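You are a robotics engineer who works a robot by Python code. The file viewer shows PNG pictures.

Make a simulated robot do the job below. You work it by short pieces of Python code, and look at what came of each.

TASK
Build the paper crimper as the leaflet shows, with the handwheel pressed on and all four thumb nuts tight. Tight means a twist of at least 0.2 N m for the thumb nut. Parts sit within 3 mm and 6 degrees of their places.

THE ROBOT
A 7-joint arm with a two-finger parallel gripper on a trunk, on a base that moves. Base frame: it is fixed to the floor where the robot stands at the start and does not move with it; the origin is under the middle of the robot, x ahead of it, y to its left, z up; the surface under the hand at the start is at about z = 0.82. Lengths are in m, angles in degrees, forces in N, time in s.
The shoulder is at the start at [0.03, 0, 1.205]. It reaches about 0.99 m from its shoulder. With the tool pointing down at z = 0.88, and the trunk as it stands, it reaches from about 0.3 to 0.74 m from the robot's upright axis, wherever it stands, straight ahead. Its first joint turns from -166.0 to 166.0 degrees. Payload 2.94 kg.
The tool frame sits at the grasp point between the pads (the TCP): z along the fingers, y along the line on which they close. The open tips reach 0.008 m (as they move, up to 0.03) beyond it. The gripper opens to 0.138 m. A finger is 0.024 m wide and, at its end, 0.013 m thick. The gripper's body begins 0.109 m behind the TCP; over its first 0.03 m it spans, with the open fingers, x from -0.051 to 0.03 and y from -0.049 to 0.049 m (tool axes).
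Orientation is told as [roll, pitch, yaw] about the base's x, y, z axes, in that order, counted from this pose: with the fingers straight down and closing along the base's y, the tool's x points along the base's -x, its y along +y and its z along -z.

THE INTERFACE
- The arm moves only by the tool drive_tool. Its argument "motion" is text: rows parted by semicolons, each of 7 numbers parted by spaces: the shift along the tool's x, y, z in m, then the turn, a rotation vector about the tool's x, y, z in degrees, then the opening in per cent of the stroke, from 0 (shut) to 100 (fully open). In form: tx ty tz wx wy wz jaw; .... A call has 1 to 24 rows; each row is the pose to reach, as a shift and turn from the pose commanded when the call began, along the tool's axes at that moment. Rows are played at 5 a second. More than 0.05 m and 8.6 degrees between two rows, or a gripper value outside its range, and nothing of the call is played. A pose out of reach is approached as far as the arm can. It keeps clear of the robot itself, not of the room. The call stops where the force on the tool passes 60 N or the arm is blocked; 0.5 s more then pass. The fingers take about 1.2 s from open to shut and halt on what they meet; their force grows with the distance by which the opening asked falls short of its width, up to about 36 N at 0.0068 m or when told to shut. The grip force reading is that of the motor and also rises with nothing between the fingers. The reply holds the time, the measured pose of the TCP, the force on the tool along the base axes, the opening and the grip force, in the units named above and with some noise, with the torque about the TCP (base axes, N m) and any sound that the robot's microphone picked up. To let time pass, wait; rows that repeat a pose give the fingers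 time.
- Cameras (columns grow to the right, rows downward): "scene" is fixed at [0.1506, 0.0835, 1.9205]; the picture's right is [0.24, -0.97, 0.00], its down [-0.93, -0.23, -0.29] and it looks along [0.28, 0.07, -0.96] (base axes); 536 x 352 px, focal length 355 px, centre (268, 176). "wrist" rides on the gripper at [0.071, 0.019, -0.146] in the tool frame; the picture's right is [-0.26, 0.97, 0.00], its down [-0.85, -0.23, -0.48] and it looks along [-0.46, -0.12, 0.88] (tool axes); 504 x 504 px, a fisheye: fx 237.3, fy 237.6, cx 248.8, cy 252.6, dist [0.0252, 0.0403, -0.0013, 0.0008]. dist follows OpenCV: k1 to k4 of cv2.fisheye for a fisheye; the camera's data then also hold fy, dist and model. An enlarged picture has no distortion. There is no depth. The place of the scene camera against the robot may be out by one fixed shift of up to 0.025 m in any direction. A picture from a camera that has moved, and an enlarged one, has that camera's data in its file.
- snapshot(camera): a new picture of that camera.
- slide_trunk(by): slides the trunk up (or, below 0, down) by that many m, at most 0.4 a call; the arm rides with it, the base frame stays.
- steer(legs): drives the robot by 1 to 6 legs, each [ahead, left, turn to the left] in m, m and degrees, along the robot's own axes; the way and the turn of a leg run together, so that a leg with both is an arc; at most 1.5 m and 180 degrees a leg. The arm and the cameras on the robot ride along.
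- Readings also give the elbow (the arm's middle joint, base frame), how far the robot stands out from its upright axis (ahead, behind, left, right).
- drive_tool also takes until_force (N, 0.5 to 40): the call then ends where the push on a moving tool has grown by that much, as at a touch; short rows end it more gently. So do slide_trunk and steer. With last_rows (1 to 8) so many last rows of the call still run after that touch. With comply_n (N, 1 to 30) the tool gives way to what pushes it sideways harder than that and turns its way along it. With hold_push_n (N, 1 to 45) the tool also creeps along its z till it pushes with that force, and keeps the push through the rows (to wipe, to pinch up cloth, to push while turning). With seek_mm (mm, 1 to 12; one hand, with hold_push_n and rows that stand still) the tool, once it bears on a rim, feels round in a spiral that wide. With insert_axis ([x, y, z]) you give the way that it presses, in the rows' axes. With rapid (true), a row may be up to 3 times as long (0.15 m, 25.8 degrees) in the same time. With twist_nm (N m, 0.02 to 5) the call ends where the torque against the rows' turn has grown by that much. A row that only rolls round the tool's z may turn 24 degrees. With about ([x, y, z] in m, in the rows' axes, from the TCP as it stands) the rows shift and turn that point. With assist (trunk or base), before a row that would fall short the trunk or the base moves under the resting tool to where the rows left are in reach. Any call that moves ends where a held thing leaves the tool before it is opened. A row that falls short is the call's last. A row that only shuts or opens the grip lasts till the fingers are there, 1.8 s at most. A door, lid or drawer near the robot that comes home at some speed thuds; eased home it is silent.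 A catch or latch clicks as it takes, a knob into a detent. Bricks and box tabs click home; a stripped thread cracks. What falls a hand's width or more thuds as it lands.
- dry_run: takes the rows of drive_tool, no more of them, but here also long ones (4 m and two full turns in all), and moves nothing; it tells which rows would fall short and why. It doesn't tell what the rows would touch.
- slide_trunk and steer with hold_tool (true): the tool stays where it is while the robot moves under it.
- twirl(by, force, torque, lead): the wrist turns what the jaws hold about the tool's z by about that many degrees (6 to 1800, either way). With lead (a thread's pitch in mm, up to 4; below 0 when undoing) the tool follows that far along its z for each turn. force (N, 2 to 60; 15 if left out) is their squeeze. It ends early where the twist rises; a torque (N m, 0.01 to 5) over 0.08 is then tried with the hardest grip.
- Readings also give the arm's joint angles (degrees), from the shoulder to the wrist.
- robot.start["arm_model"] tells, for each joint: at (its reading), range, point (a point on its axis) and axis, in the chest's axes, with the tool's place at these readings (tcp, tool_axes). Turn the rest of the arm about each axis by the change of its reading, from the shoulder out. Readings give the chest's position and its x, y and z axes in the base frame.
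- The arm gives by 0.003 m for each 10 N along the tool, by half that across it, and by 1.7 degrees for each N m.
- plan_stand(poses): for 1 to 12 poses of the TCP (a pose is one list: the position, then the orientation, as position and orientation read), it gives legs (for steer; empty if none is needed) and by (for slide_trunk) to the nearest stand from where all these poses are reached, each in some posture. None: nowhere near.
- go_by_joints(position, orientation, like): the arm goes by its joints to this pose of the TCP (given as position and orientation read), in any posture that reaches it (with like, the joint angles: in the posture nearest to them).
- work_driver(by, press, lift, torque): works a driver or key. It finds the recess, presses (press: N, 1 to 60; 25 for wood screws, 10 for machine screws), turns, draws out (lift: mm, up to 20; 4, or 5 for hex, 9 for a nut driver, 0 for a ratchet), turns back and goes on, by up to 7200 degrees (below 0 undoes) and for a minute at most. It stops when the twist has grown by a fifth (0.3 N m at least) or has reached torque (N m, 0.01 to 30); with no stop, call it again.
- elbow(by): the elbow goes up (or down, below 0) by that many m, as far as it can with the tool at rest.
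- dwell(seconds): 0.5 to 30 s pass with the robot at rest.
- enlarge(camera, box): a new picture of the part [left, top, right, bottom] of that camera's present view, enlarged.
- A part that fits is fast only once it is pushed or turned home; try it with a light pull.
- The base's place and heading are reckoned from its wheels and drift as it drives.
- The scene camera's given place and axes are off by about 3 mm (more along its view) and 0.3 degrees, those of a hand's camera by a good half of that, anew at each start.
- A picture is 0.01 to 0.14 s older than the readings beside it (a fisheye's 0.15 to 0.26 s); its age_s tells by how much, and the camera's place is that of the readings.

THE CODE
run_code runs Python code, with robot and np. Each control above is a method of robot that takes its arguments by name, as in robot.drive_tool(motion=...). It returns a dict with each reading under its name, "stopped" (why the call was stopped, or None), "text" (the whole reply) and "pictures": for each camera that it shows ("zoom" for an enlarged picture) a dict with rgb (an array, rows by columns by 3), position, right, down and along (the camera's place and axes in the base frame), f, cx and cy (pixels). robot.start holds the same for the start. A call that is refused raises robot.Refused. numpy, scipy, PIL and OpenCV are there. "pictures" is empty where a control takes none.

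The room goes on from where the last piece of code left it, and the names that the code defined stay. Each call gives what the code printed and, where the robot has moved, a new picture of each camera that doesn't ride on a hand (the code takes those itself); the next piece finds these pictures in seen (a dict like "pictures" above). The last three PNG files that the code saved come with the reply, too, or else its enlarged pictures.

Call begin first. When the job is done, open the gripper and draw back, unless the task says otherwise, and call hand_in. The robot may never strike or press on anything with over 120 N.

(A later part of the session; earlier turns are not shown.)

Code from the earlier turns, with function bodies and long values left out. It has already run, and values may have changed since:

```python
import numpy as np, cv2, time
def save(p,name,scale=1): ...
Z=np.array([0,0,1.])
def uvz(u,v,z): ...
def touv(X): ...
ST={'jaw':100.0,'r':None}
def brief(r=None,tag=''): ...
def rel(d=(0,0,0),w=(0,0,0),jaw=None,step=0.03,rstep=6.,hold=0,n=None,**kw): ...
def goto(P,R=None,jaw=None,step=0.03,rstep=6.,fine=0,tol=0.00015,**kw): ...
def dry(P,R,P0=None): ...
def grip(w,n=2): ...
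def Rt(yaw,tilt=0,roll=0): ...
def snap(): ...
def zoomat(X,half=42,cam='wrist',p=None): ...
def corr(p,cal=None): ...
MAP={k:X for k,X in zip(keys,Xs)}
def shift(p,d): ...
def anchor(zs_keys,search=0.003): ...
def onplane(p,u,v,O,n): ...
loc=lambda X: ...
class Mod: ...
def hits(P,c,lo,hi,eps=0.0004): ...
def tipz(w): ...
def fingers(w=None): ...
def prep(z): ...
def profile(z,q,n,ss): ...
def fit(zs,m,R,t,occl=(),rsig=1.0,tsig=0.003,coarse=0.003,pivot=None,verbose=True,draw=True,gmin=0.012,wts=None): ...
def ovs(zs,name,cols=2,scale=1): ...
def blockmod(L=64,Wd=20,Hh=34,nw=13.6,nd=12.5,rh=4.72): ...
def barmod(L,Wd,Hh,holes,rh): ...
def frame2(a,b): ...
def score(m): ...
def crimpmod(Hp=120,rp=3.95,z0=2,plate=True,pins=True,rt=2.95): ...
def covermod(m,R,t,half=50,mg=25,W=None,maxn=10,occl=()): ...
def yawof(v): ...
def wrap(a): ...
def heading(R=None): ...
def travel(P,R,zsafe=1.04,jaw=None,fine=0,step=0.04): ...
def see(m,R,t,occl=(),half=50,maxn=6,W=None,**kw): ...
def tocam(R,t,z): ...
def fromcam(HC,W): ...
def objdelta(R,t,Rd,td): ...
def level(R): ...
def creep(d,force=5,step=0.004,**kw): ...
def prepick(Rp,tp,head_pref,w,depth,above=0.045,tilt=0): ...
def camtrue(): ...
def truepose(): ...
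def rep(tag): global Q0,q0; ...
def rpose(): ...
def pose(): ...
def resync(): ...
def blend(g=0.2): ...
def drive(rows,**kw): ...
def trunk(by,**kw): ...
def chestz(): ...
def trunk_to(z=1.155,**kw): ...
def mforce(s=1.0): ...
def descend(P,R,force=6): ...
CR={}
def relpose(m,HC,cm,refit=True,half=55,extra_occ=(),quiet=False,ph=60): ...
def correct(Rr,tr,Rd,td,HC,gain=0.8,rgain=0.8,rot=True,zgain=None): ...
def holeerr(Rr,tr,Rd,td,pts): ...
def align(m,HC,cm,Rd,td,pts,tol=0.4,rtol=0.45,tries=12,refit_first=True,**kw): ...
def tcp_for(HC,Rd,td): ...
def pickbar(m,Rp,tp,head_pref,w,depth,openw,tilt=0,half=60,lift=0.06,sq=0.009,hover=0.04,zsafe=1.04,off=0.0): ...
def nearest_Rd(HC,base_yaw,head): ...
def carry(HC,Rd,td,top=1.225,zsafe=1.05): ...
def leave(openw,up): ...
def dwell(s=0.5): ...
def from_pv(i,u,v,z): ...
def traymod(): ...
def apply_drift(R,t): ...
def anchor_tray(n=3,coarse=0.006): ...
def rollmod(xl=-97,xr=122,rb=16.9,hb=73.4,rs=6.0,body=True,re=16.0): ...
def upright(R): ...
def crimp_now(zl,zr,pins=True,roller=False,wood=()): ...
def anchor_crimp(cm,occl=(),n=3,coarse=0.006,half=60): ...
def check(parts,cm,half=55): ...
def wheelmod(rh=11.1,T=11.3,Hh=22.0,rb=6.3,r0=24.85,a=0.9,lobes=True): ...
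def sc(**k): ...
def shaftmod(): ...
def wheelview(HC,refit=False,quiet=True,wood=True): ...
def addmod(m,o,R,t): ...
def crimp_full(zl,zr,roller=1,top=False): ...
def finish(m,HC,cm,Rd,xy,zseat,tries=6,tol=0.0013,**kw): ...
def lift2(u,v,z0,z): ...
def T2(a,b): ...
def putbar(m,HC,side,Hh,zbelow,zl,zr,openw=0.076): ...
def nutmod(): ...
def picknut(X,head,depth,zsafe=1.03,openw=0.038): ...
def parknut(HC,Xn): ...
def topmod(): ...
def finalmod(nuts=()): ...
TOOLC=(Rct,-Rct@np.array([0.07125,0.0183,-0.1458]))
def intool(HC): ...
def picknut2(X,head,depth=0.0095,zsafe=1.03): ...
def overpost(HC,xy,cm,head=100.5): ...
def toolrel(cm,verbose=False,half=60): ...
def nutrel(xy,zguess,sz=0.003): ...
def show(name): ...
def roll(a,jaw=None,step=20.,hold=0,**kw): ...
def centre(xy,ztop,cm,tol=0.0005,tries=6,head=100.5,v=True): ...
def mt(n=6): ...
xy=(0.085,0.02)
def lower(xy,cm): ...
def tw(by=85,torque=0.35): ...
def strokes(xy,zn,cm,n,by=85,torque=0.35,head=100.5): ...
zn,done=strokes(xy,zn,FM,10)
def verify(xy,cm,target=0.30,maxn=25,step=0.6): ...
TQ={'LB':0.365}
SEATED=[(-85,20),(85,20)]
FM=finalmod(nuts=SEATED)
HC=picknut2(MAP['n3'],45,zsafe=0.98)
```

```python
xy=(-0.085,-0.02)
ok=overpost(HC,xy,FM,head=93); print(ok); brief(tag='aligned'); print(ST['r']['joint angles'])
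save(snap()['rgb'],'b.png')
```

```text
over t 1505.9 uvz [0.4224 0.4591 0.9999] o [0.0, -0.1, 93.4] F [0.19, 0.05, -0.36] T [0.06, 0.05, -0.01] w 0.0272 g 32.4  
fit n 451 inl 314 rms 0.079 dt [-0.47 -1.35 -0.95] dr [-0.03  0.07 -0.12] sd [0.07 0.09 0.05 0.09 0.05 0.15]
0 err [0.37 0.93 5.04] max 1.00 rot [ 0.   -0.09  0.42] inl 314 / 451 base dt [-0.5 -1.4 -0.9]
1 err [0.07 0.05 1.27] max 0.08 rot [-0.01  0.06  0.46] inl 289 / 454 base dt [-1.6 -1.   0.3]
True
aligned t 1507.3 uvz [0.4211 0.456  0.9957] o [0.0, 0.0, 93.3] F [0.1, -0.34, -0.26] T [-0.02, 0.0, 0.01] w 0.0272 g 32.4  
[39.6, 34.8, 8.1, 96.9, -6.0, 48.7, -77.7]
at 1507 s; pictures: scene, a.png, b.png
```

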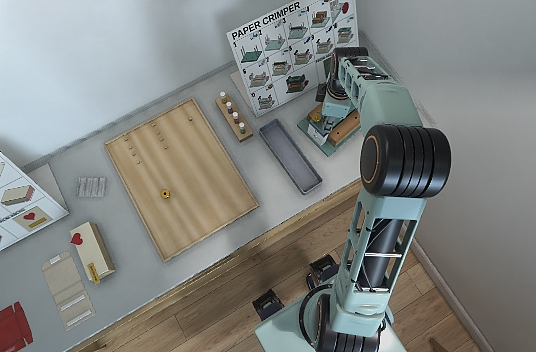

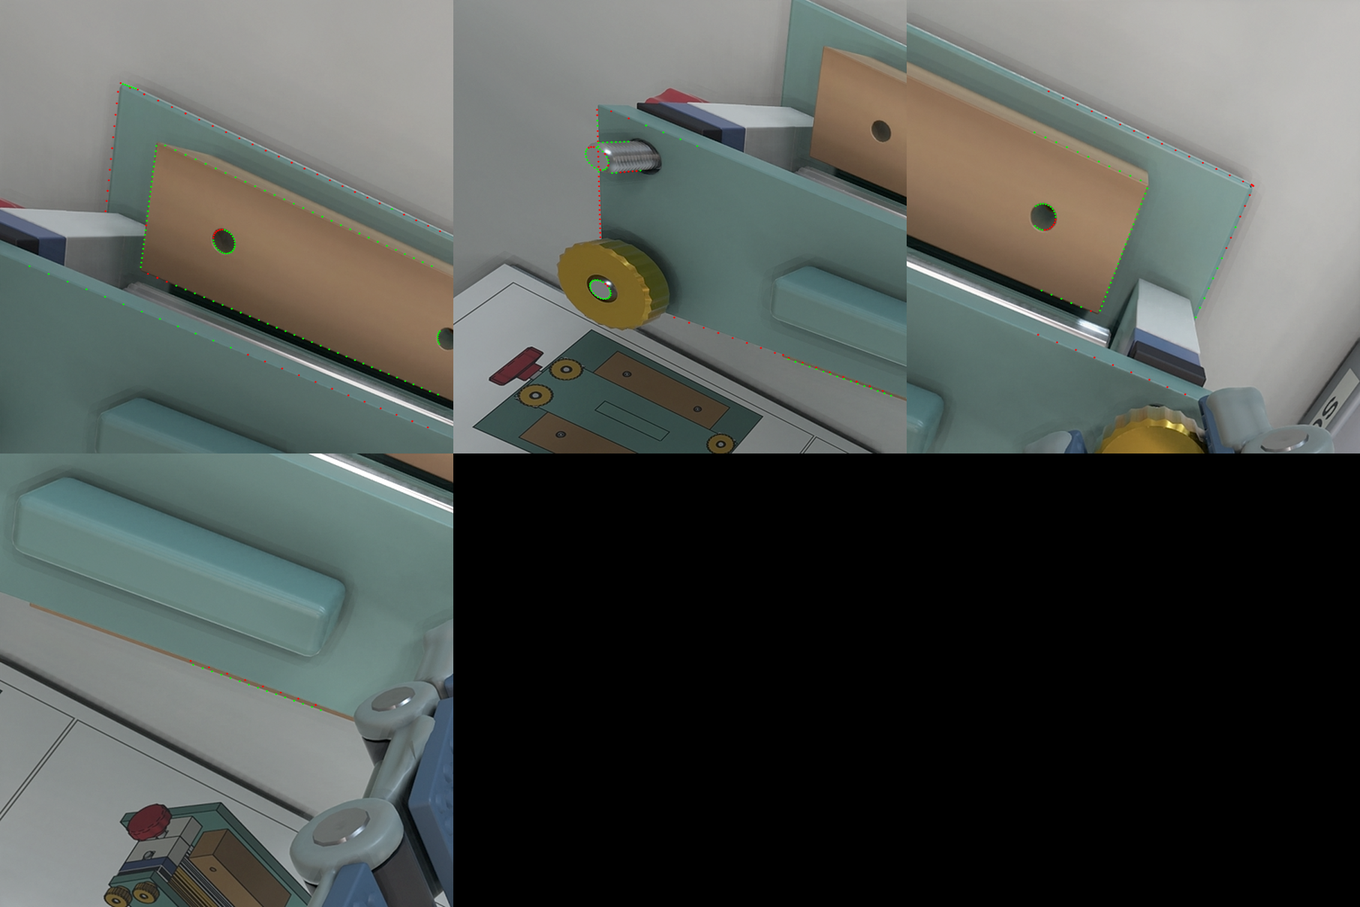

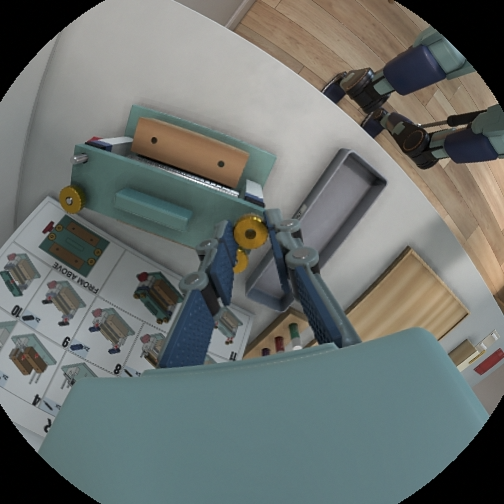

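```python
q,ok=lower(xy,FM); print(ok,nutrel(xy,q[2],0.0014)); save(CR['nz']['rgb'],'b.png')
```

```text
step1 None [ 0.07 -0.15 -0.35] [-85.29 -19.68 132.49]
step2 the force on the tool changed by as much as was asked; the commanded pose is now the measured one [ 0.7   0.6  -0.27] [-85.3  -19.74 124.1 ]
True (array([-0.0851, -0.02  ,  0.1247]), 103, 115)
at 1511 s; pictures: scene, b.png
```

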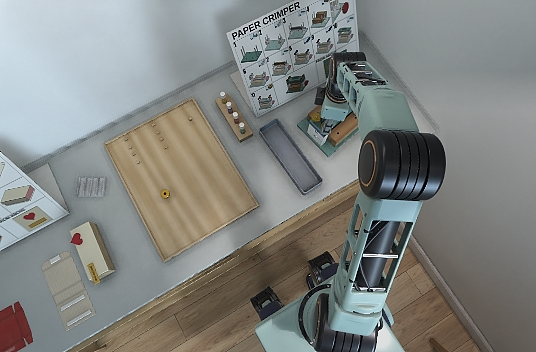

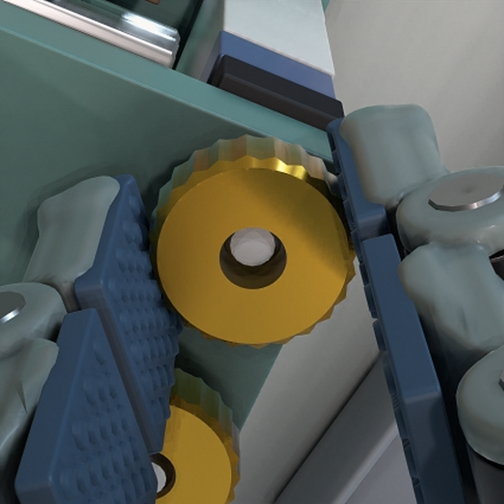

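```python
def mstroke(by=75,twist=0.15,held=False):
    if not held: grip(0.0225,2)
    h0=heading(); r=roll(-by,step=12.5,twist_nm=twist); st=r['stopped']; r2=dwell(0.5)
    print('    rolled %.1f'%(h0-heading()),'STOP '+st[:40] if st else '','F',np.round(r2['mean force'],1),'T',r2['wrist_torque'],'w',r2['gripper_width'],'g',r2['finger_force'],r.get('sound',''))
    d=h0-heading(); grip(0.035,2); return d,st
def mstrokes(xy,zn,cm,n,by=75,head=93):
    for k in range(n):
        if abs(head-heading())>1: roll(head-heading(),step=15,hold=1)
        centre(xy,zn,cm,tol=0.0006,v=False)
        q,a,b=nutrel(xy,zn,0.0007); Rc,tc,i=CR['last']
        print(k,'nut top %.2f'%(q[2]*1e3),a,b,'cr',touv(tc).round(4),round(yawof(Rc[:,0]),2),end='')
        if a>0.65*b: zn=0.5*(zn+q[2])
        d,st=mstroke(by); zn=max(zn-0.00125*d/360,0.1192)
        if st: return zn,True
    return zn,False
trunk(-0.0007); print(mforce(0.8))
d,st=mstroke(held=True)
if not st: zn,done=mstrokes(xy,0.1242,FM,5)
save(CR['nz']['rgb'],'b.png')
```

```text
[1.04 0.38 0.16]
    rolled -284.9  F [-0.3 -0.5  2.9] T [0.0, -0.01, 0.02] w 0.0272 g 32.1 
0 nut top 125.30 53 138 cr [0.5011 0.4914 0.837 ] -34.75    rolled -285.0  F [ 0.4 -2.6 -2.6] T [-0.04, -0.03, -0.02] w 0.0276 g 20.9 
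1 nut top 124.07 119 138 cr [0.4995 0.4909 0.8364] -34.72    rolled -284.9  F [-0.1 -0.1  2.5] T [0.01, 0.0, -0.04] w 0.0256 g 14.0 
2 nut top 123.94 116 138 cr [0.5001 0.4904 0.8365] -34.72    rolled -285.0  F [-0.   0.1 -0.2] T [-0.01, -0.03, -0.03] w 0.027 g 20.7 
3 nut top 123.67 115 137 cr [0.4993 0.4898 0.8371] -34.69    rolled -285.0  F [-0.7  2.7  0.1] T [0.04, 0.0, -0.03] w 0.027 g 20.3 
4 nut top 123.60 119 138 cr [0.4995 0.4918 0.8367] -34.69    rolled -285.0  F [ 2.7  0.7 -0.2] T [0.01, -0.08, -0.01] w 0.0256 g 13.7
at 1561 s; pictures: scene, b.png
```

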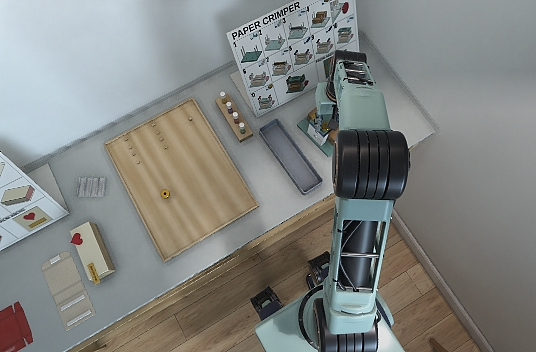

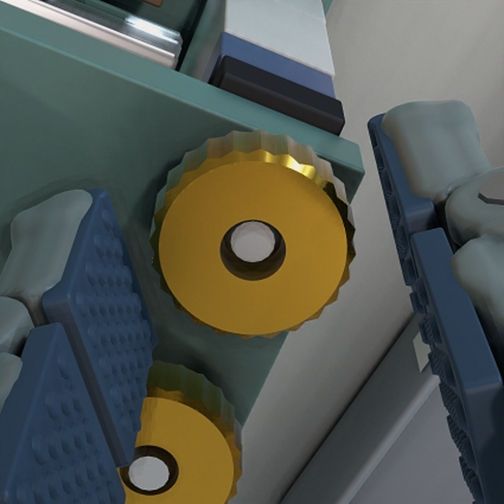

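```python
def hd(): return (heading()+110)%360-110
print(heading(),hd(),ST['r']['orientation'],zn)
def mstroke(by=75,twist=0.15,held=False):
    if not held: grip(0.0225,2)
    h0=hd(); assert h0-by>12; r=roll(-by,step=12.5,twist_nm=twist); st=r['stopped']; r2=dwell(0.5)
    print('    rolled %.1f'%(h0-hd()),'STOP '+st[:40] if st else '','F',np.round(r2['mean force'],1),'T',r2['wrist_torque'],'w',r2['gripper_width'],'g',r2['finger_force'],r.get('sound',''))
    d=h0-hd(); grip(0.035,2); return d,st
def mstrokes(xy,zn,cm,n,by=75,head=93):
    for k in range(n):
        if abs(head-hd())>1: assert abs(head-hd())<90; roll(head-hd(),step=15,hold=1)
        centre(xy,zn,cm,tol=0.0006,v=False)
        q,a,b=nutrel(xy,zn,0.0007); Rc,tc,i=CR['last']
        print(k,'nut top %.2f'%(q[2]*1e3),a,b,'cr',touv(tc).round(4),round(yawof(Rc[:,0]),2),end='')
        if a>0.65*b: zn=0.5*(zn+q[2])
        d,st=mstroke(by); zn=max(zn-0.00125*d/360,0.1192)
        if st: return zn,True
    return zn,False
zn,done=mstrokes(xy,0.1233,FM,8)
save(CR['nz']['rgb'],'b.png')
```

```text
17.985615289022476 17.985615289022476 [0.0, 0.3, 18.3] 0.12564087151453254
0 nut top 123.38 113 138 cr [0.5005 0.4896 0.8356] -34.64    rolled 75.1  F [-0.2 -0.1 -0.3] T [-0.01, -0.01, 0.0] w 0.0272 g 20.3 
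1 nut top 122.92 117 138 cr [0.5001 0.4917 0.8382] -34.68    rolled 75.0  F [ 0.3 -1.4  0.3] T [-0.02, 0.05, -0.03] w 0.0255 g 14.9 
2 nut top 122.99 117 138 cr [0.5005 0.4901 0.836 ] -34.69    rolled 75.1  F [-0.6 -2.7 -0.2] T [0.01, 0.05, 0.03] w 0.0279 g 20.4 
3 nut top 122.48 117 137 cr [0.5004 0.491  0.8372] -34.69    rolled 75.0  F [-0.5  0.2 -2.4] T [-0.01, -0.02, -0.04] w 0.0274 g 20.8 
4 nut top 121.89 118 138 cr [0.4994 0.4909 0.8368] -34.67    rolled 75.0  F [0.2 0.3 3. ] T [0.01, -0.05, 0.03] w 0.0258 g 13.9 
5 nut top 121.97 119 138 cr [0.5004 0.4906 0.837 ] -34.73    rolled 74.9  F [0.2 0.1 0. ] T [-0.03, -0.04, -0.01] w 0.0273 g 20.8 
6 nut top 121.81 118 137 cr [0.5001 0.491  0.8363] -34.71    rolled 75.1  F [ 2.9 -1.4  0.1] T [-0.01, -0.03, 0.03] w 0.0255 g 15.0 
7 nut top 121.54 117 138 cr [0.5001 0.491  0.8365] -34.7    rolled 75.1  F [2.  1.3 2.2] T [0.02, -0.1, -0.03] w 0.0273 g 20.6
at 1623 s; pictures: scene, b.png
```

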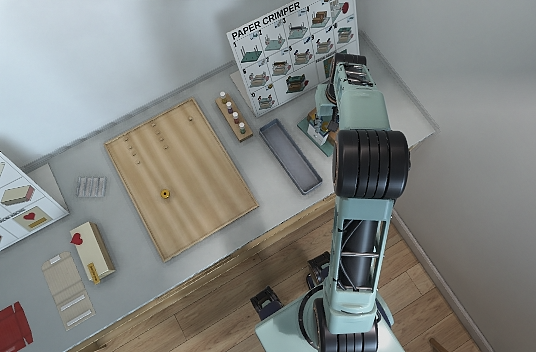

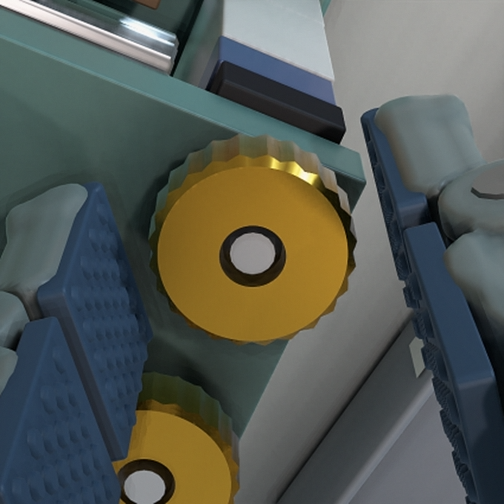

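```python
def mstroke(by=75,twist=0.12,held=False,step=12.5):
    if not held: grip(0.0225,2)
    h0=hd(); assert h0-by>12; r=roll(-by,step=step,twist_nm=twist); st=r['stopped']; r2=dwell(0.5)
    print('    rolled %.1f'%(h0-hd()),'STOP '+st[:40] if st else '','F',np.round(r2['mean force'],1),'T',r2['wrist_torque'],'w',r2['gripper_width'],'g',r2['finger_force'],r.get('sound',''))
    d=h0-hd(); grip(0.035,2); return d,st
def mstrokes(xy,zn,cm,n,by=75,head=93):
    for k in range(n):
        if abs(head-hd())>1: assert abs(head-hd())<90; roll(head-hd(),step=15,hold=1)
        centre(xy,zn,cm,tol=0.0006,v=False)
        q,a,b=nutrel(xy,zn,0.0007); Rc,tc,i=CR['last']
        print(k,'nut top %.2f'%(q[2]*1e3),a,b,'cr',touv(tc).round(4),round(yawof(Rc[:,0]),2),end='')
        if a>0.65*b: zn=0.5*(zn+q[2])
        d,st=mstroke(by,step=12.5 if zn>0.1201 else 5.); zn=max(zn-0.00125*d/360,0.1192)
        if st: return zn,True
    return zn,False
zn,done=mstrokes(xy,zn,FM,11); print(done)
save(CR['nz']['rgb'],'b.png')
```

```text
0 nut top 120.89 118 138 cr [0.5007 0.491  0.8368] -34.68    rolled 75.0  F [-0.3  0.6 -0.1] T [-0.03, -0.06, -0.02] w 0.0272 g 20.3 
1 nut top 120.58 116 138 cr [0.5006 0.491  0.8369] -34.7    rolled 75.0  F [ 4.4  0.9 -0.6] T [0.05, -0.12, 0.03] w 0.0259 g 13.8 
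2 nut top 120.72 116 138 cr [0.5002 0.4901 0.837 ] -34.75    rolled 75.0  F [-0.3  2.1  0.3] T [0.03, 0.05, 0.0] w 0.0272 g 20.5 
3 nut top 120.34 119 138 cr [0.5015 0.4908 0.8368] -34.71    rolled 75.0  F [-2.6  0.2 -0.1] T [-0.05, 0.14, 0.02] w 0.0256 g 16.0 
4 nut top 120.43 117 138 cr [0.5006 0.4913 0.8366] -34.7    rolled 75.1  F [-2.9  1.9 -0.1] T [0.0, 0.04, 0.01] w 0.0273 g 20.9 
5 nut top 119.86 114 138 cr [0.5007 0.4918 0.8367] -34.69    rolled 66.6 STOP stopped in row 14: the torque grew by th F [-0.2  0.7  0.1] T [-0.03, 0.03, -0.07] w 0.0254 g 15.0 
True
at 1664 s; pictures: scene, b.png
```

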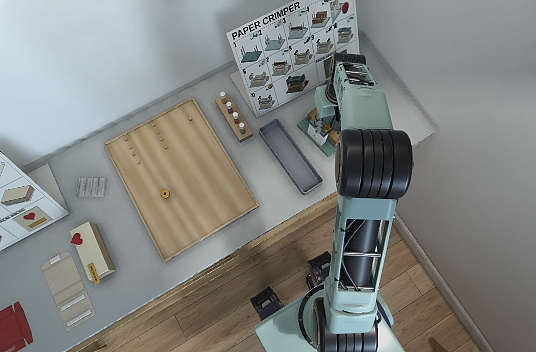

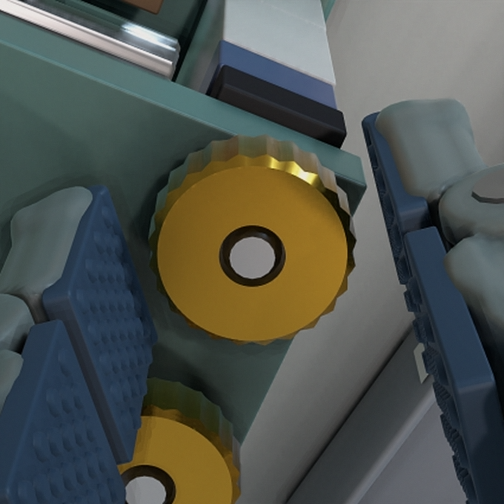

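```python
def tighten(xy,cm,target=0.33,head=88):
    roll(head-hd(),step=15,hold=1)
    centre(xy,0.1194,cm,tol=0.0006,v=False)
    T0,F0=mt(3); grip(0.017,3); T1,F1=mt(2); print('gripped',(T1-T0).round(3),F1.round(1),ST['r']['gripper_width']); tot=0; step=0.8; last=0
    for k in range(40):
        if hd()-step<18: print('out of room'); break
        roll(-step,hold=1); tot+=step; T,F=mt(2); tz=T[2]-T0[2]; print(k,'turned %.1f'%tot,ST['r']['orientation'],(T-T0).round(3),F.round(1))
        if tz>target: break
        step=0.8 if k<1 else (3. if tz<0.25 else 1.5)
    T,F=mt(4); print('steady',(T-T0).round(3))
    roll(0.5,hold=1); grip(0.035,3); dwell(); brief(tag='open')
    Rr,pt=toolrel(cm); Rc,tc,i=CR['last']; print('crimper',touv(tc).round(4),round(yawof(Rc[:,0]),2),nutrel(xy,0.1194,0.0007))
    return T[2]-T0[2]
TQ['LF']=tighten(xy,FM); save(CR['nz']['rgb'],'b.png')
```

```text
gripped [ 0.03  -0.055 -0.003] [ 2.5 -0.1  0.1] 0.0277
0 turned 0.8 [-0.3, -0.1, 87.7] [ 0.005 -0.025  0.062] [ 3.1 -0.9  2. ]
1 turned 1.6 [-0.6, 0.1, 86.7] [ 0.005 -0.055  0.062] [ 2.9 -1.1  1.8]
2 turned 4.6 [-0.3, -0.2, 83.6] [ 0.055 -0.05   0.062] [3.  0.1 2.5]
3 turned 7.6 [-0.2, -0.2, 80.5] [ 0.03  -0.02  -0.018] [3.  0.5 0.3]
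4 turned 10.6 [-0.3, -0.2, 77.6] [ 0.035 -0.025 -0.013] [3.6 0.4 0.1]
5 turned 13.6 [-0.2, 0.1, 74.9] [ 0.02  -0.035  0.027] [ 2.9 -0.2  2.3]
6 turned 16.6 [-0.2, -0.1, 71.9] [0.005 0.005 0.037] [3.1 0.5 0.2]
7 turned 19.6 [-0.2, 0.0, 68.6] [0.055 0.05  0.067] [ 3.2 -0.  -0. ]
8 turned 22.6 [-0.2, -0.2, 65.9] [0.055 0.025 0.047] [3.2 0.  0.3]
9 turned 25.6 [-0.2, -0.3, 63.0] [0.065 0.005 0.067] [2.8 1.3 2.4]
10 turned 28.6 [0.1, -0.3, 59.8] [0.09  0.01  0.062] [2.9 1.5 0.2]
11 turned 31.6 [0.0, -0.4, 56.8] [0.04  0.025 0.042] [0.9 0.3 2.7]
12 turned 34.6 [-0.1, -0.4, 53.9] [0.025 0.015 0.082] [ 0.7 -0.3  2.5]
13 turned 37.6 [0.0, -0.3, 50.9] [0.03  0.02  0.082] [ 0.8 -0.2  2.6]
14 turned 40.6 [0.0, -0.3, 47.5] [0.05  0.01  0.092] [ 3.3 -0.8  0.2]
15 turned 43.6 [0.0, -0.3, 44.7] [0.085 0.025 0.052] [3.2 0.1 0.3]
16 turned 46.6 [0.2, -0.3, 41.8] [0.05  0.015 0.057] [ 0.2 -0.1 -0. ]
17 turned 49.6 [0.1, -0.3, 38.9] [0.    0.01  0.042] [ 0.1  0.  -0.2]
18 turned 52.6 [0.0, -0.3, 35.8] [0.055 0.005 0.087] [ 0.3 -0.3 -0.2]
19 turned 55.6 [0.1, -0.3, 32.7] [0.03  0.02  0.067] [-2.7 -0.8  0.1]
20 turned 58.6 [0.1, -0.3, 29.7] [-0.015  0.03   0.087] [-0.4 -0.2  0. ]
21 turned 61.6 [0.1, -0.2, 26.7] [ 0.02  -0.025  0.077] [-0.3 -0.1 -3.4]
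22 turned 64.6 [0.0, -0.2, 23.7] [ 0.015 -0.03   0.092] [-1.  -0.6 -0. ]
23 turned 67.6 [0.1, -0.2, 20.9] [0.02  0.03  0.097] [-1.3  2.   0. ]
24 turned 70.6 [0.2, -0.4, 17.7] [0.025 0.    0.102] [ 0.4  3.4 -0.1]
out of room
steady [ 0.02  -0.005  0.057]
open t 1714.4 uvz [0.4214 0.4547 0.9739] o [0.1, 0.1, 17.9] F [0.04, 0.5, -0.15] T [0.0, 0.0, 0.02] w 0.0348 g 0.1  
crimper [0.5013 0.4917 0.8357] -34.66 (array([-0.085, -0.02 ,  0.119]), 48, 138)
at 1714 s; pictures: scene, b.png
```

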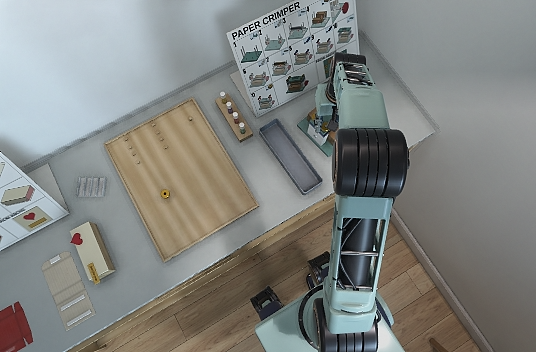

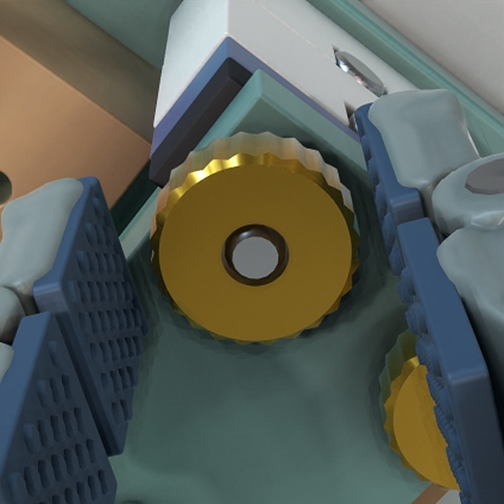

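```python
TQ['LF']=tighten(xy,FM); save(CR['nz']['rgb'],'b.png')
```

```text
gripped [-0.045 -0.077  0.023] [2.1 0.4 0.4] 0.0274
0 turned 0.8 [0.0, 0.3, 87.1] [0.015 0.003 0.108] [3.5 0.7 0.1]
1 turned 1.6 [0.0, 0.1, 86.1] [-0.     0.003  0.088] [ 0.2 -0.  -0.5]
2 turned 4.6 [0.0, 0.2, 83.4] [ 0.    -0.037  0.123] [-0.8 -0.  -3.3]
3 turned 7.6 [-0.1, 0.1, 80.2] [ 0.005 -0.017  0.103] [ 2.1  0.4 -3.4]
4 turned 10.6 [-0.3, 0.0, 77.2] [-0.03  -0.037  0.118] [ 2.9  0.1 -2.8]
5 turned 13.6 [-0.3, 0.1, 74.3] [-0.025 -0.062  0.098] [ 2.8  0.2 -3.2]
6 turned 16.6 [-0.2, 0.0, 71.3] [-0.025 -0.012  0.038] [-0.4 -0.3 -5.3]
7 turned 19.6 [0.0, 0.1, 68.3] [ 0.005 -0.017 -0.007] [ 1.8  0.5 -5.2]
8 turned 22.6 [-0.2, 0.1, 65.2] [-0.01  -0.097 -0.037] [ 1.6 -0.2 -3. ]
9 turned 25.6 [-0.4, 0.0, 62.1] [-0.02  -0.077 -0.057] [ 1.8 -0.3 -2.4]
10 turned 28.6 [-0.3, -0.3, 59.2] [-0.015 -0.057 -0.047] [ 2.5 -0.2 -0.3]
11 turned 31.6 [0.0, 0.1, 56.3] [-0.01  -0.047  0.123] [ 2.6 -0.1 -0.7]
12 turned 34.6 [-0.2, 0.2, 53.5] [-0.045 -0.057  0.113] [ 2.7 -1.8 -0.4]
13 turned 37.6 [-0.2, 0.0, 50.2] [ 0.025 -0.052  0.133] [ 3.2 -1.1 -0.4]
14 turned 40.6 [-0.1, 0.0, 47.4] [-0.025 -0.007  0.138] [ 0.1 -0.4 -0.5]
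15 turned 43.6 [-0.1, -0.1, 44.4] [0.015 0.008 0.133] [-0.8 -0.3 -0.8]
16 turned 46.6 [0.1, 0.0, 41.3] [-0.015 -0.012  0.113] [-0.6  0.  -0.3]
17 turned 49.6 [0.0, 0.0, 38.4] [ 0.01  -0.037  0.148] [-1.2  1.  -0.8]
18 turned 52.6 [0.1, 0.0, 35.4] [-0.02  -0.002  0.153] [-1.5  2.3 -0.5]
19 turned 55.6 [0.2, 0.3, 32.4] [0.005 0.028 0.143] [-3.   1.8 -0.6]
20 turned 58.6 [0.2, -0.1, 29.3] [-0.    -0.007  0.128] [-0.6  0.3 -0.7]
21 turned 61.6 [0.1, 0.1, 26.6] [0.025 0.013 0.153] [-0.8  0.4 -0.9]
22 turned 64.6 [0.3, 0.0, 23.2] [-0.02  -0.032  0.138] [ 2.   0.3 -0.7]
23 turned 67.6 [0.2, -0.1, 20.5] [ 0.005 -0.032  0.153] [ 0.1  0.1 -0.6]
out of room
steady [ 0.02  -0.007  0.103]
open t 1762.3 uvz [0.4197 0.4554 0.977 ] o [0.3, -0.1, 20.5] F [-0.22, 0.01, -0.29] T [-0.03, -0.01, 0.01] w 0.0348 g 0.0  
crimper [0.5009 0.4913 0.8361] -34.64 (array([-0.085 , -0.02  ,  0.1192]), 50, 138)
at 1762 s; pictures: scene, b.png
```

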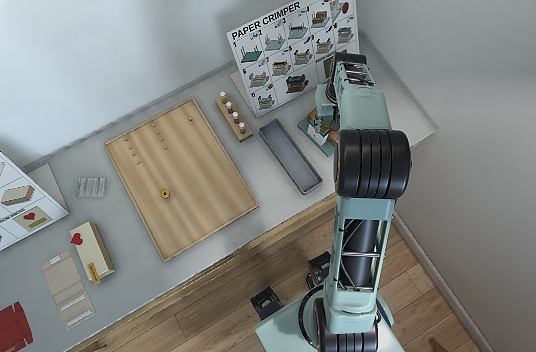

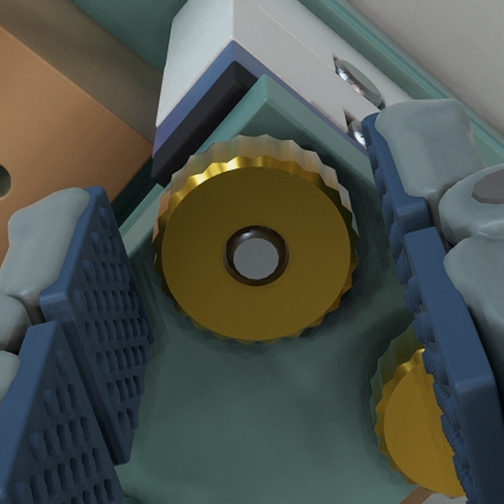

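```python
def tighten(xy,cm,target=0.33,head=90,big=4.):
    roll(head-hd(),step=15,hold=1)
    centre(xy,0.1192,cm,tol=0.0006,v=False); q,a,b=nutrel(xy,0.1192,0.0007); print('nut top',q[2]*1e3,a,b)
    T0,F0=mt(3); grip(0.017,3); T1,F1=mt(2); print('gripped',(T1-T0).round(3),F1.round(1),ST['r']['gripper_width']); tot=0; step=0.8; ims=[]
    for k in range(40):
        if hd()-step<18: print('out of room'); break
        roll(-step,hold=1); tot+=step; T,F=mt(2); tz=T[2]-T0[2]; print(k,'turned %.1f'%tot,ST['r']['orientation'][2],(T-T0).round(3),F.round(1),ST['r']['gripper_width'],ST['r'].get('sound',''))
        if k<12 and k%2==0:
            W=corr(snap()); R_,p_=fromcam(TOOLC,W); ims.append(zoomat(p_+R_[:,2]*0.0197,30,p=W)['rgb'])
        if tz>target: break
        step=0.8 if k<1 else (big if tz<0.28 else 2)
    T,F=mt(4); print('steady',(T-T0).round(3))
    roll(0.5,hold=1); grip(0.035,3); dwell(); brief(tag='open')
    Rr,pt=toolrel(cm); Rc,tc,i=CR['last']; print('crimper',touv(tc).round(4),round(yawof(Rc[:,0]),2),nutrel(xy,0.1192,0.0007))
    while len(ims)<6: ims.append(np.zeros((504,504,3),np.uint8))
    save(np.vstack([np.hstack(ims[:3]),np.hstack(ims[3:6])]),'a.png')
    return T[2]-T0[2]
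TQ['LF']=tighten(xy,FM)
```

```text
nut top 119.26166130511973 118 138
gripped [ 0.005 -0.015  0.02 ] [ 1.3 -1.1  0.4] 0.0275
0 turned 0.8 89.0 [-0.06   0.03   0.115] [ 1.2 -2.3  0.4] 0.0275 
1 turned 1.6 88.2 [ 0.005 -0.01   0.13 ] [ 0.6 -0.2 -0.1] 0.0275 
2 turned 5.6 84.2 [0.015 0.135 0.065] [-2.4  0.4  0. ] 0.0275 
3 turned 9.6 80.2 [-0.025  0.085  0.005] [-1.4 -0.2 -0.1] 0.0273 
4 turned 13.6 76.0 [-0.005  0.015  0.005] [-2.5 -0.  -0.1] 0.0265 
5 turned 17.6 72.0 [-0.005  0.065 -0.085] [-2.7 -0.7 -0.1] 0.0264 
6 turned 21.6 67.9 [ 0.045  0.015 -0.025] [-0.2  0.9 -0.2] 0.0256 
7 turned 25.6 63.8 [0.005 0.    0.16 ] [-0.6  0.5 -0. ] 0.0256 
8 turned 29.6 60.3 [-0.015 -0.02   0.125] [-0.3  0.   0.1] 0.0256 
9 turned 33.6 56.0 [0.01  0.01  0.135] [ 0.  -0.2  2.7] 0.0256 
10 turned 37.6 52.3 [-0.025 -0.015  0.135] [ 0.1 -0.2 -0. ] 0.0256 
11 turned 41.6 48.1 [ 0.   -0.02  0.13] [-0.2  0.  -0. ] 0.0256 
12 turned 45.6 44.4 [0.015 0.    0.165] [-1.1  2.2  0.2] 0.0256 
13 turned 49.6 40.3 [-0.02  -0.03   0.175] [-1.   3.   0.3] 0.0256 
14 turned 53.6 36.3 [-0.01  0.01  0.16] [-0.6  2.9 -0. ] 0.0256 
15 turned 57.6 32.4 [ 0.02  -0.015  0.165] [-1.   3.   0.2] 0.0256 
16 turned 61.6 28.2 [-0.015 -0.005  0.185] [-1.1  2.8 -0.1] 0.0259 
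17 turned 65.6 24.3 [-0.02  -0.025  0.23 ] [0.8 3.8 0.2] 0.0259 
18 turned 69.6 20.3 [-0.01  -0.01   0.195] [-1.1  2.8  0. ] 0.0259 
out of room
steady [-0.04   0.025  0.138]
open t 1802.0 uvz [0.4215 0.4547 0.9751] o [0.1, 0.0, 20.2] F [-0.25, 0.41, -0.07] T [0.01, -0.02, 0.0] w 0.0347 g 0.0  
crimper [0.5004 0.4915 0.837 ] -34.65 (array([-0.085 , -0.02  ,  0.1187]), 58, 138)
at 1802 s; pictures: scene, a.png
```

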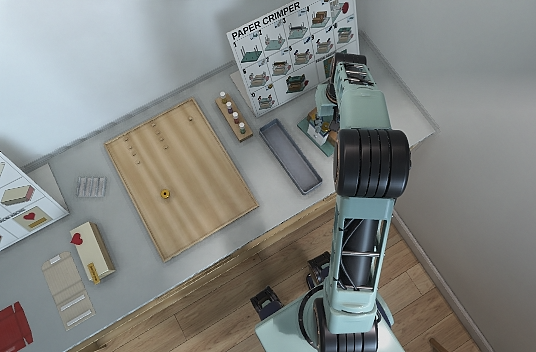

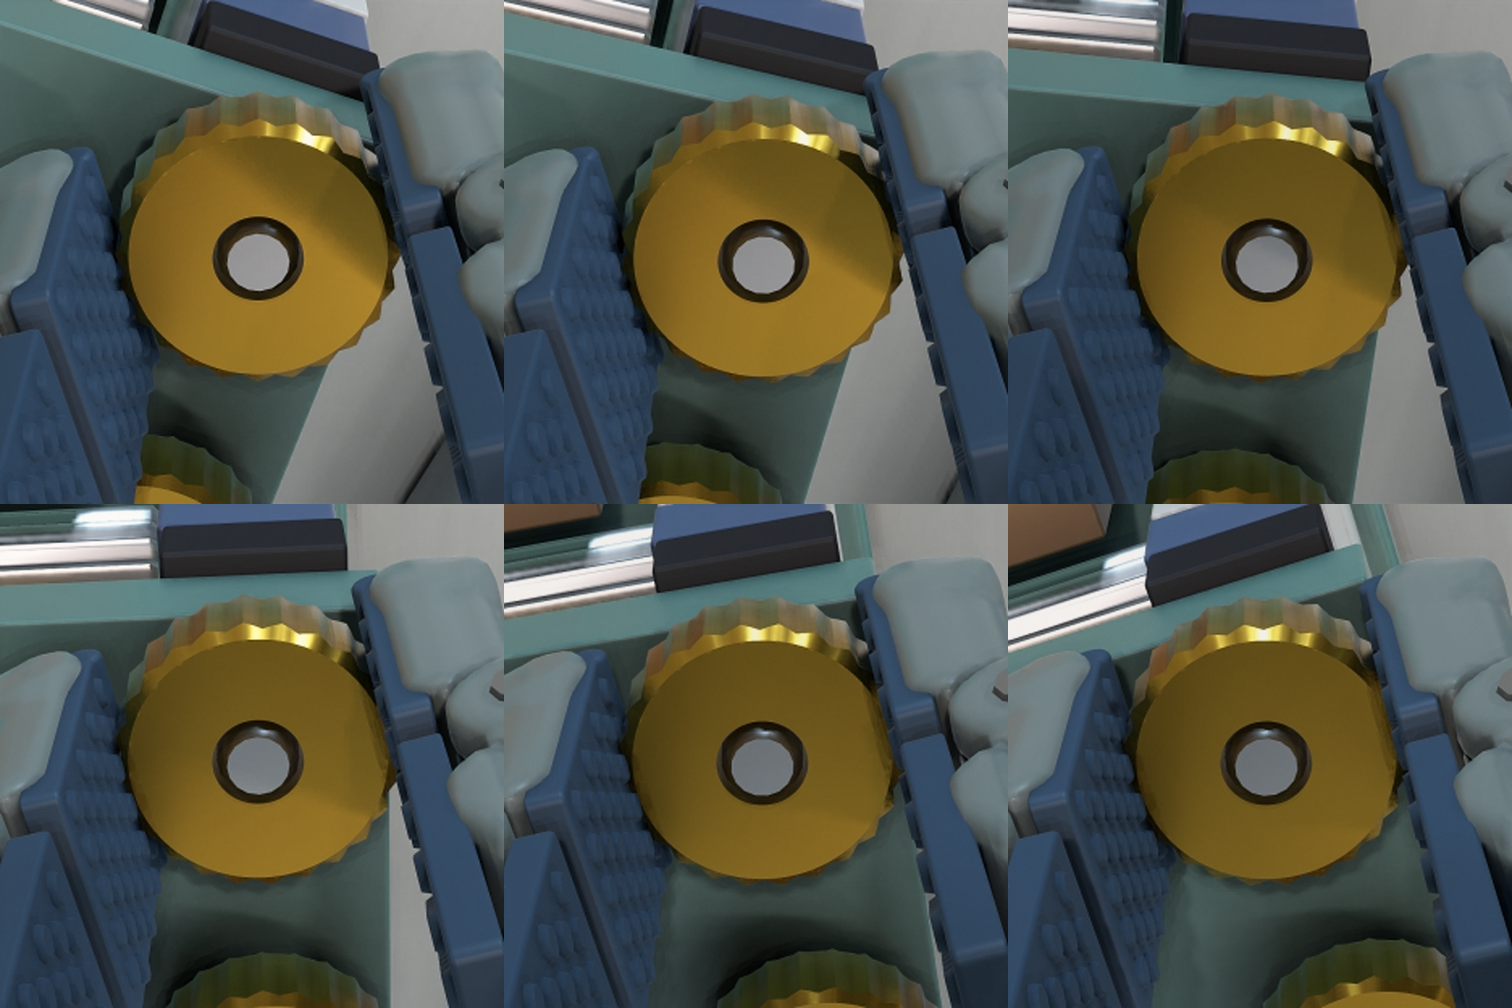

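```python
TQ['LF']=tighten(xy,FM,head=92)
```

```text
nut top 119.40827211434798 120 138
gripped [-0.018 -0.03   0.025] [ 2.4 -0.1  0.1] 0.0276
0 turned 0.8 90.7 [ 0.007 -0.005  0.135] [ 3.6 -0.9  0.2] 0.0276 
1 turned 1.6 90.1 [-0.053 -0.035  0.19 ] [ 3.3 -1.   2. ] 0.0276 
2 turned 5.6 86.1 [-0.018 -0.01   0.15 ] [1.  0.2 2.8] 0.0276 
3 turned 9.6 81.9 [ 0.037 -0.085  0.055] [2.5 1.  2.1] 0.0272 
4 turned 13.6 77.5 [ 0.012 -0.12  -0.005] [3.1 0.1 0.1] 0.0271 
5 turned 17.6 74.0 [ 0.012 -0.07  -0.03 ] [2.9 0.5 0.2] 0.0262 
6 turned 21.6 69.9 [ 0.002  0.    -0.07 ] [ 0.2 -0.1 -0.1] 0.0264 
7 turned 25.6 65.8 [-0.003  0.035  0.13 ] [-0.2  0.   0.1] 0.0252 
8 turned 29.6 62.0 [-0.023  0.04   0.195] [-0.4 -0.1  0.1] 0.0259 
9 turned 33.6 58.1 [ 0.022 -0.045  0.27 ] [ 2.3  0.6 -0.1] 0.0262 
10 turned 37.6 54.5 [-0.023  0.02   0.395] [ 0.3 -0.5 -0. ] 0.0267 
steady [-0.028  0.015  0.355]
open t 1832.2 uvz [0.4216 0.4556 0.9761] o [-0.1, 0.0, 54.0] F [-0.22, -0.03, -0.06] T [0.01, -0.02, 0.02] w 0.0346 g 0.1  
crimper [0.5008 0.4906 0.8362] -34.7 (array([-0.085 , -0.02  ,  0.1192]), 113, 138)
at 1832 s; pictures: scene, a.png
```

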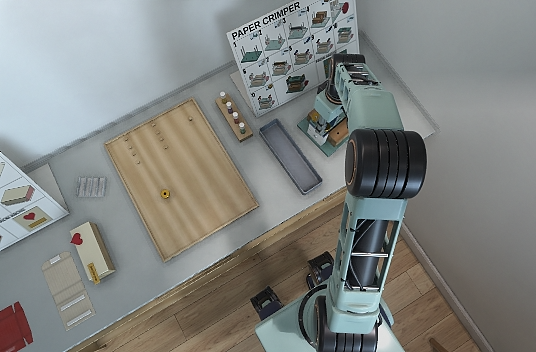

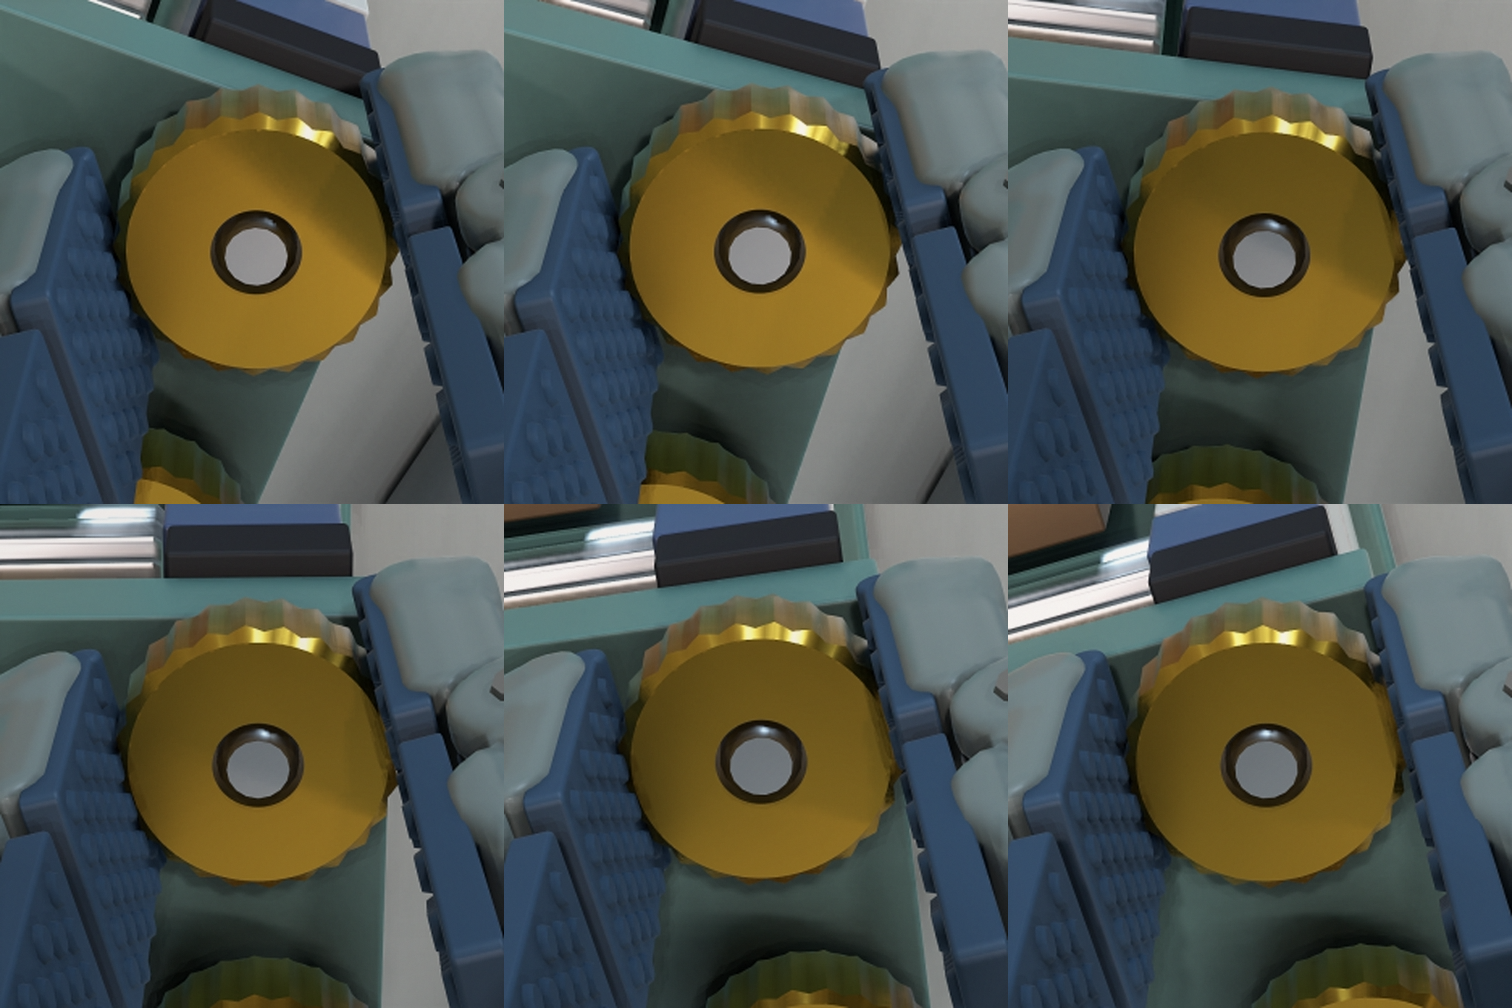

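```python
print(TQ)
trunk(0.035); rel(Z*0.03); brief(tag='up')
SEATED=[(-85,20),(85,20),(-85,-20)]; FM=finalmod(nuts=SEATED)
print(dry(uvz(0.25,0.45,1.04),Rt(70)))
goto(uvz(0.25,0.45,1.04),Rt(70),rstep=8,step=0.04); trunk_to(1.17); brief(tag='mid')
HC=picknut2(MAP['n2'],45,zsafe=0.98); brief(tag='picked')
```

```text
{'LB': 0.365, 'RB': np.float64(0.3691666666666667), 'LF': np.float64(0.355)}
up t 1833.7 uvz [0.421  0.4565 1.0424] o [-0.2, -0.1, 54.0] F [0.2, 0.3, 0.1] T [0.01, -0.02, 0.0] w 0.0346 g 0.1  joints allow a turn about the tool's z of: [260.0, -170.0]
every row is in reach
mid t 1836.2 uvz [0.2498 0.4552 0.9986] o [0.2, -0.1, 69.7] F [-0.2, -0.2, -0.1] T [0.04, 0.04, 0.0] w 0.0346 g 0.1  
fit n 138 inl 117 rms 0.046 dt [-1.09 -0.06 -0.05] dr [ 0.  0. -0.] sd [0.1  0.1  0.01 0.18 0.12 0.51]
seen off map [ 0.0635 -1.0921 -0.0487]
0 nut in tool [-0.74 -0.98 18.78] 123
1 nut in tool [-1.28 -0.03 18.61] 122
2 nut in tool [-0.23 -0.44 19.02] 120
gripped t 1846.8 uvz [-0.0885  0.5595  0.8633] o [0.0, 0.1, 45.3] F [0.29, -0.14, -0.04] T [0.0, 0.03, 0.02] w 0.0269 g 33.0  
fit n 124 inl 100 rms 0.058 dt [-0.02  0.96  0.  ] dr [-0.01 -0.    0.  ] sd [0.29 0.29 0.01 0.16 0.11 0.37]
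held [-0.2123  0.5241 19.0161] [ 0.0001  0.0001 -1.    ]
picked t 1849.5 uvz [-0.0887  0.5631  0.9065] o [-0.1, 0.1, 45.3] F [0.05, -0.1, -0.39] T [-0.01, 0.01, 0.01] w 0.0269 g 32.2
at 1849 s; pictures: scene, a.png
```

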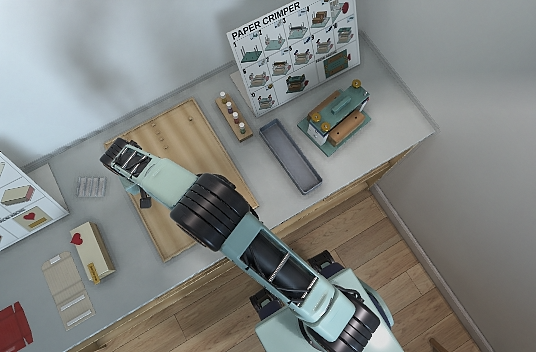

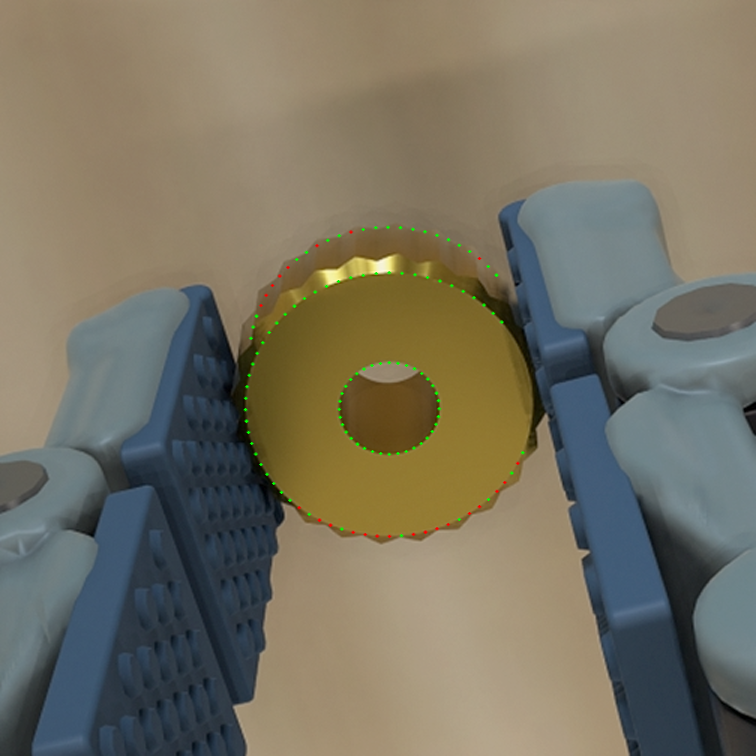

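```python
xy=(0.085,-0.02)
ok=overpost(HC,xy,FM,head=93); print(ok); brief(tag='aligned'); print(ST['r']['joint angles'])
save(snap()['rgb'],'b.png')
```

```text
over t 1857.0 uvz [0.5889 0.4871 0.9982] o [-0.3, -0.1, 92.8] F [-0.1, -0.27, -0.39] T [0.0, -0.02, 0.04] w 0.0269 g 33.1  
fit n 392 inl 212 rms 0.086 dt [-1.55 -1.02  0.39] dr [-0.1   0.02 -0.1 ] sd [0.1  0.09 0.07 0.08 0.1  0.18]
0 err [1.02 0.37 3.86] max 1.08 rot [ 0.32 -0.   -0.37] inl 212 / 392 base dt [-1.6 -1.   0.4]
1 err [0.13 1.4  1.56] max 1.41 rot [ 0.29 -0.   -0.22] inl 223 / 382 base dt [-0.6 -0.8  0.8]
2 err [ 0.21 -0.28  0.57] max 0.35 rot [ 0.32 -0.09 -0.33] inl 215 / 380 base dt [-0.6 -0.2 -0.7]
3 err [-0.93  0.81 -0.17] max 1.23 rot [ 0.35 -0.   -0.25] inl 234 / 384 base dt [-1.6 -1.4  0.4]
4 err [-0.08 -0.01  0.08] max 0.08 rot [ 0.3  -0.14 -0.31] inl 210 / 380 base dt [-0.9 -0.2 -0.6]
True
aligned t 1861.5 uvz [0.5879 0.4869 0.994 ] o [-0.3, -0.1, 92.8] F [-0.08, 0.18, -0.23] T [0.0, 0.01, 0.06] w 0.0269 g 32.1  
[48.1, 54.9, 7.5, 59.6, -6.5, 65.8, -89.4]
at 1862 s; pictures: scene, a.png, b.png
```

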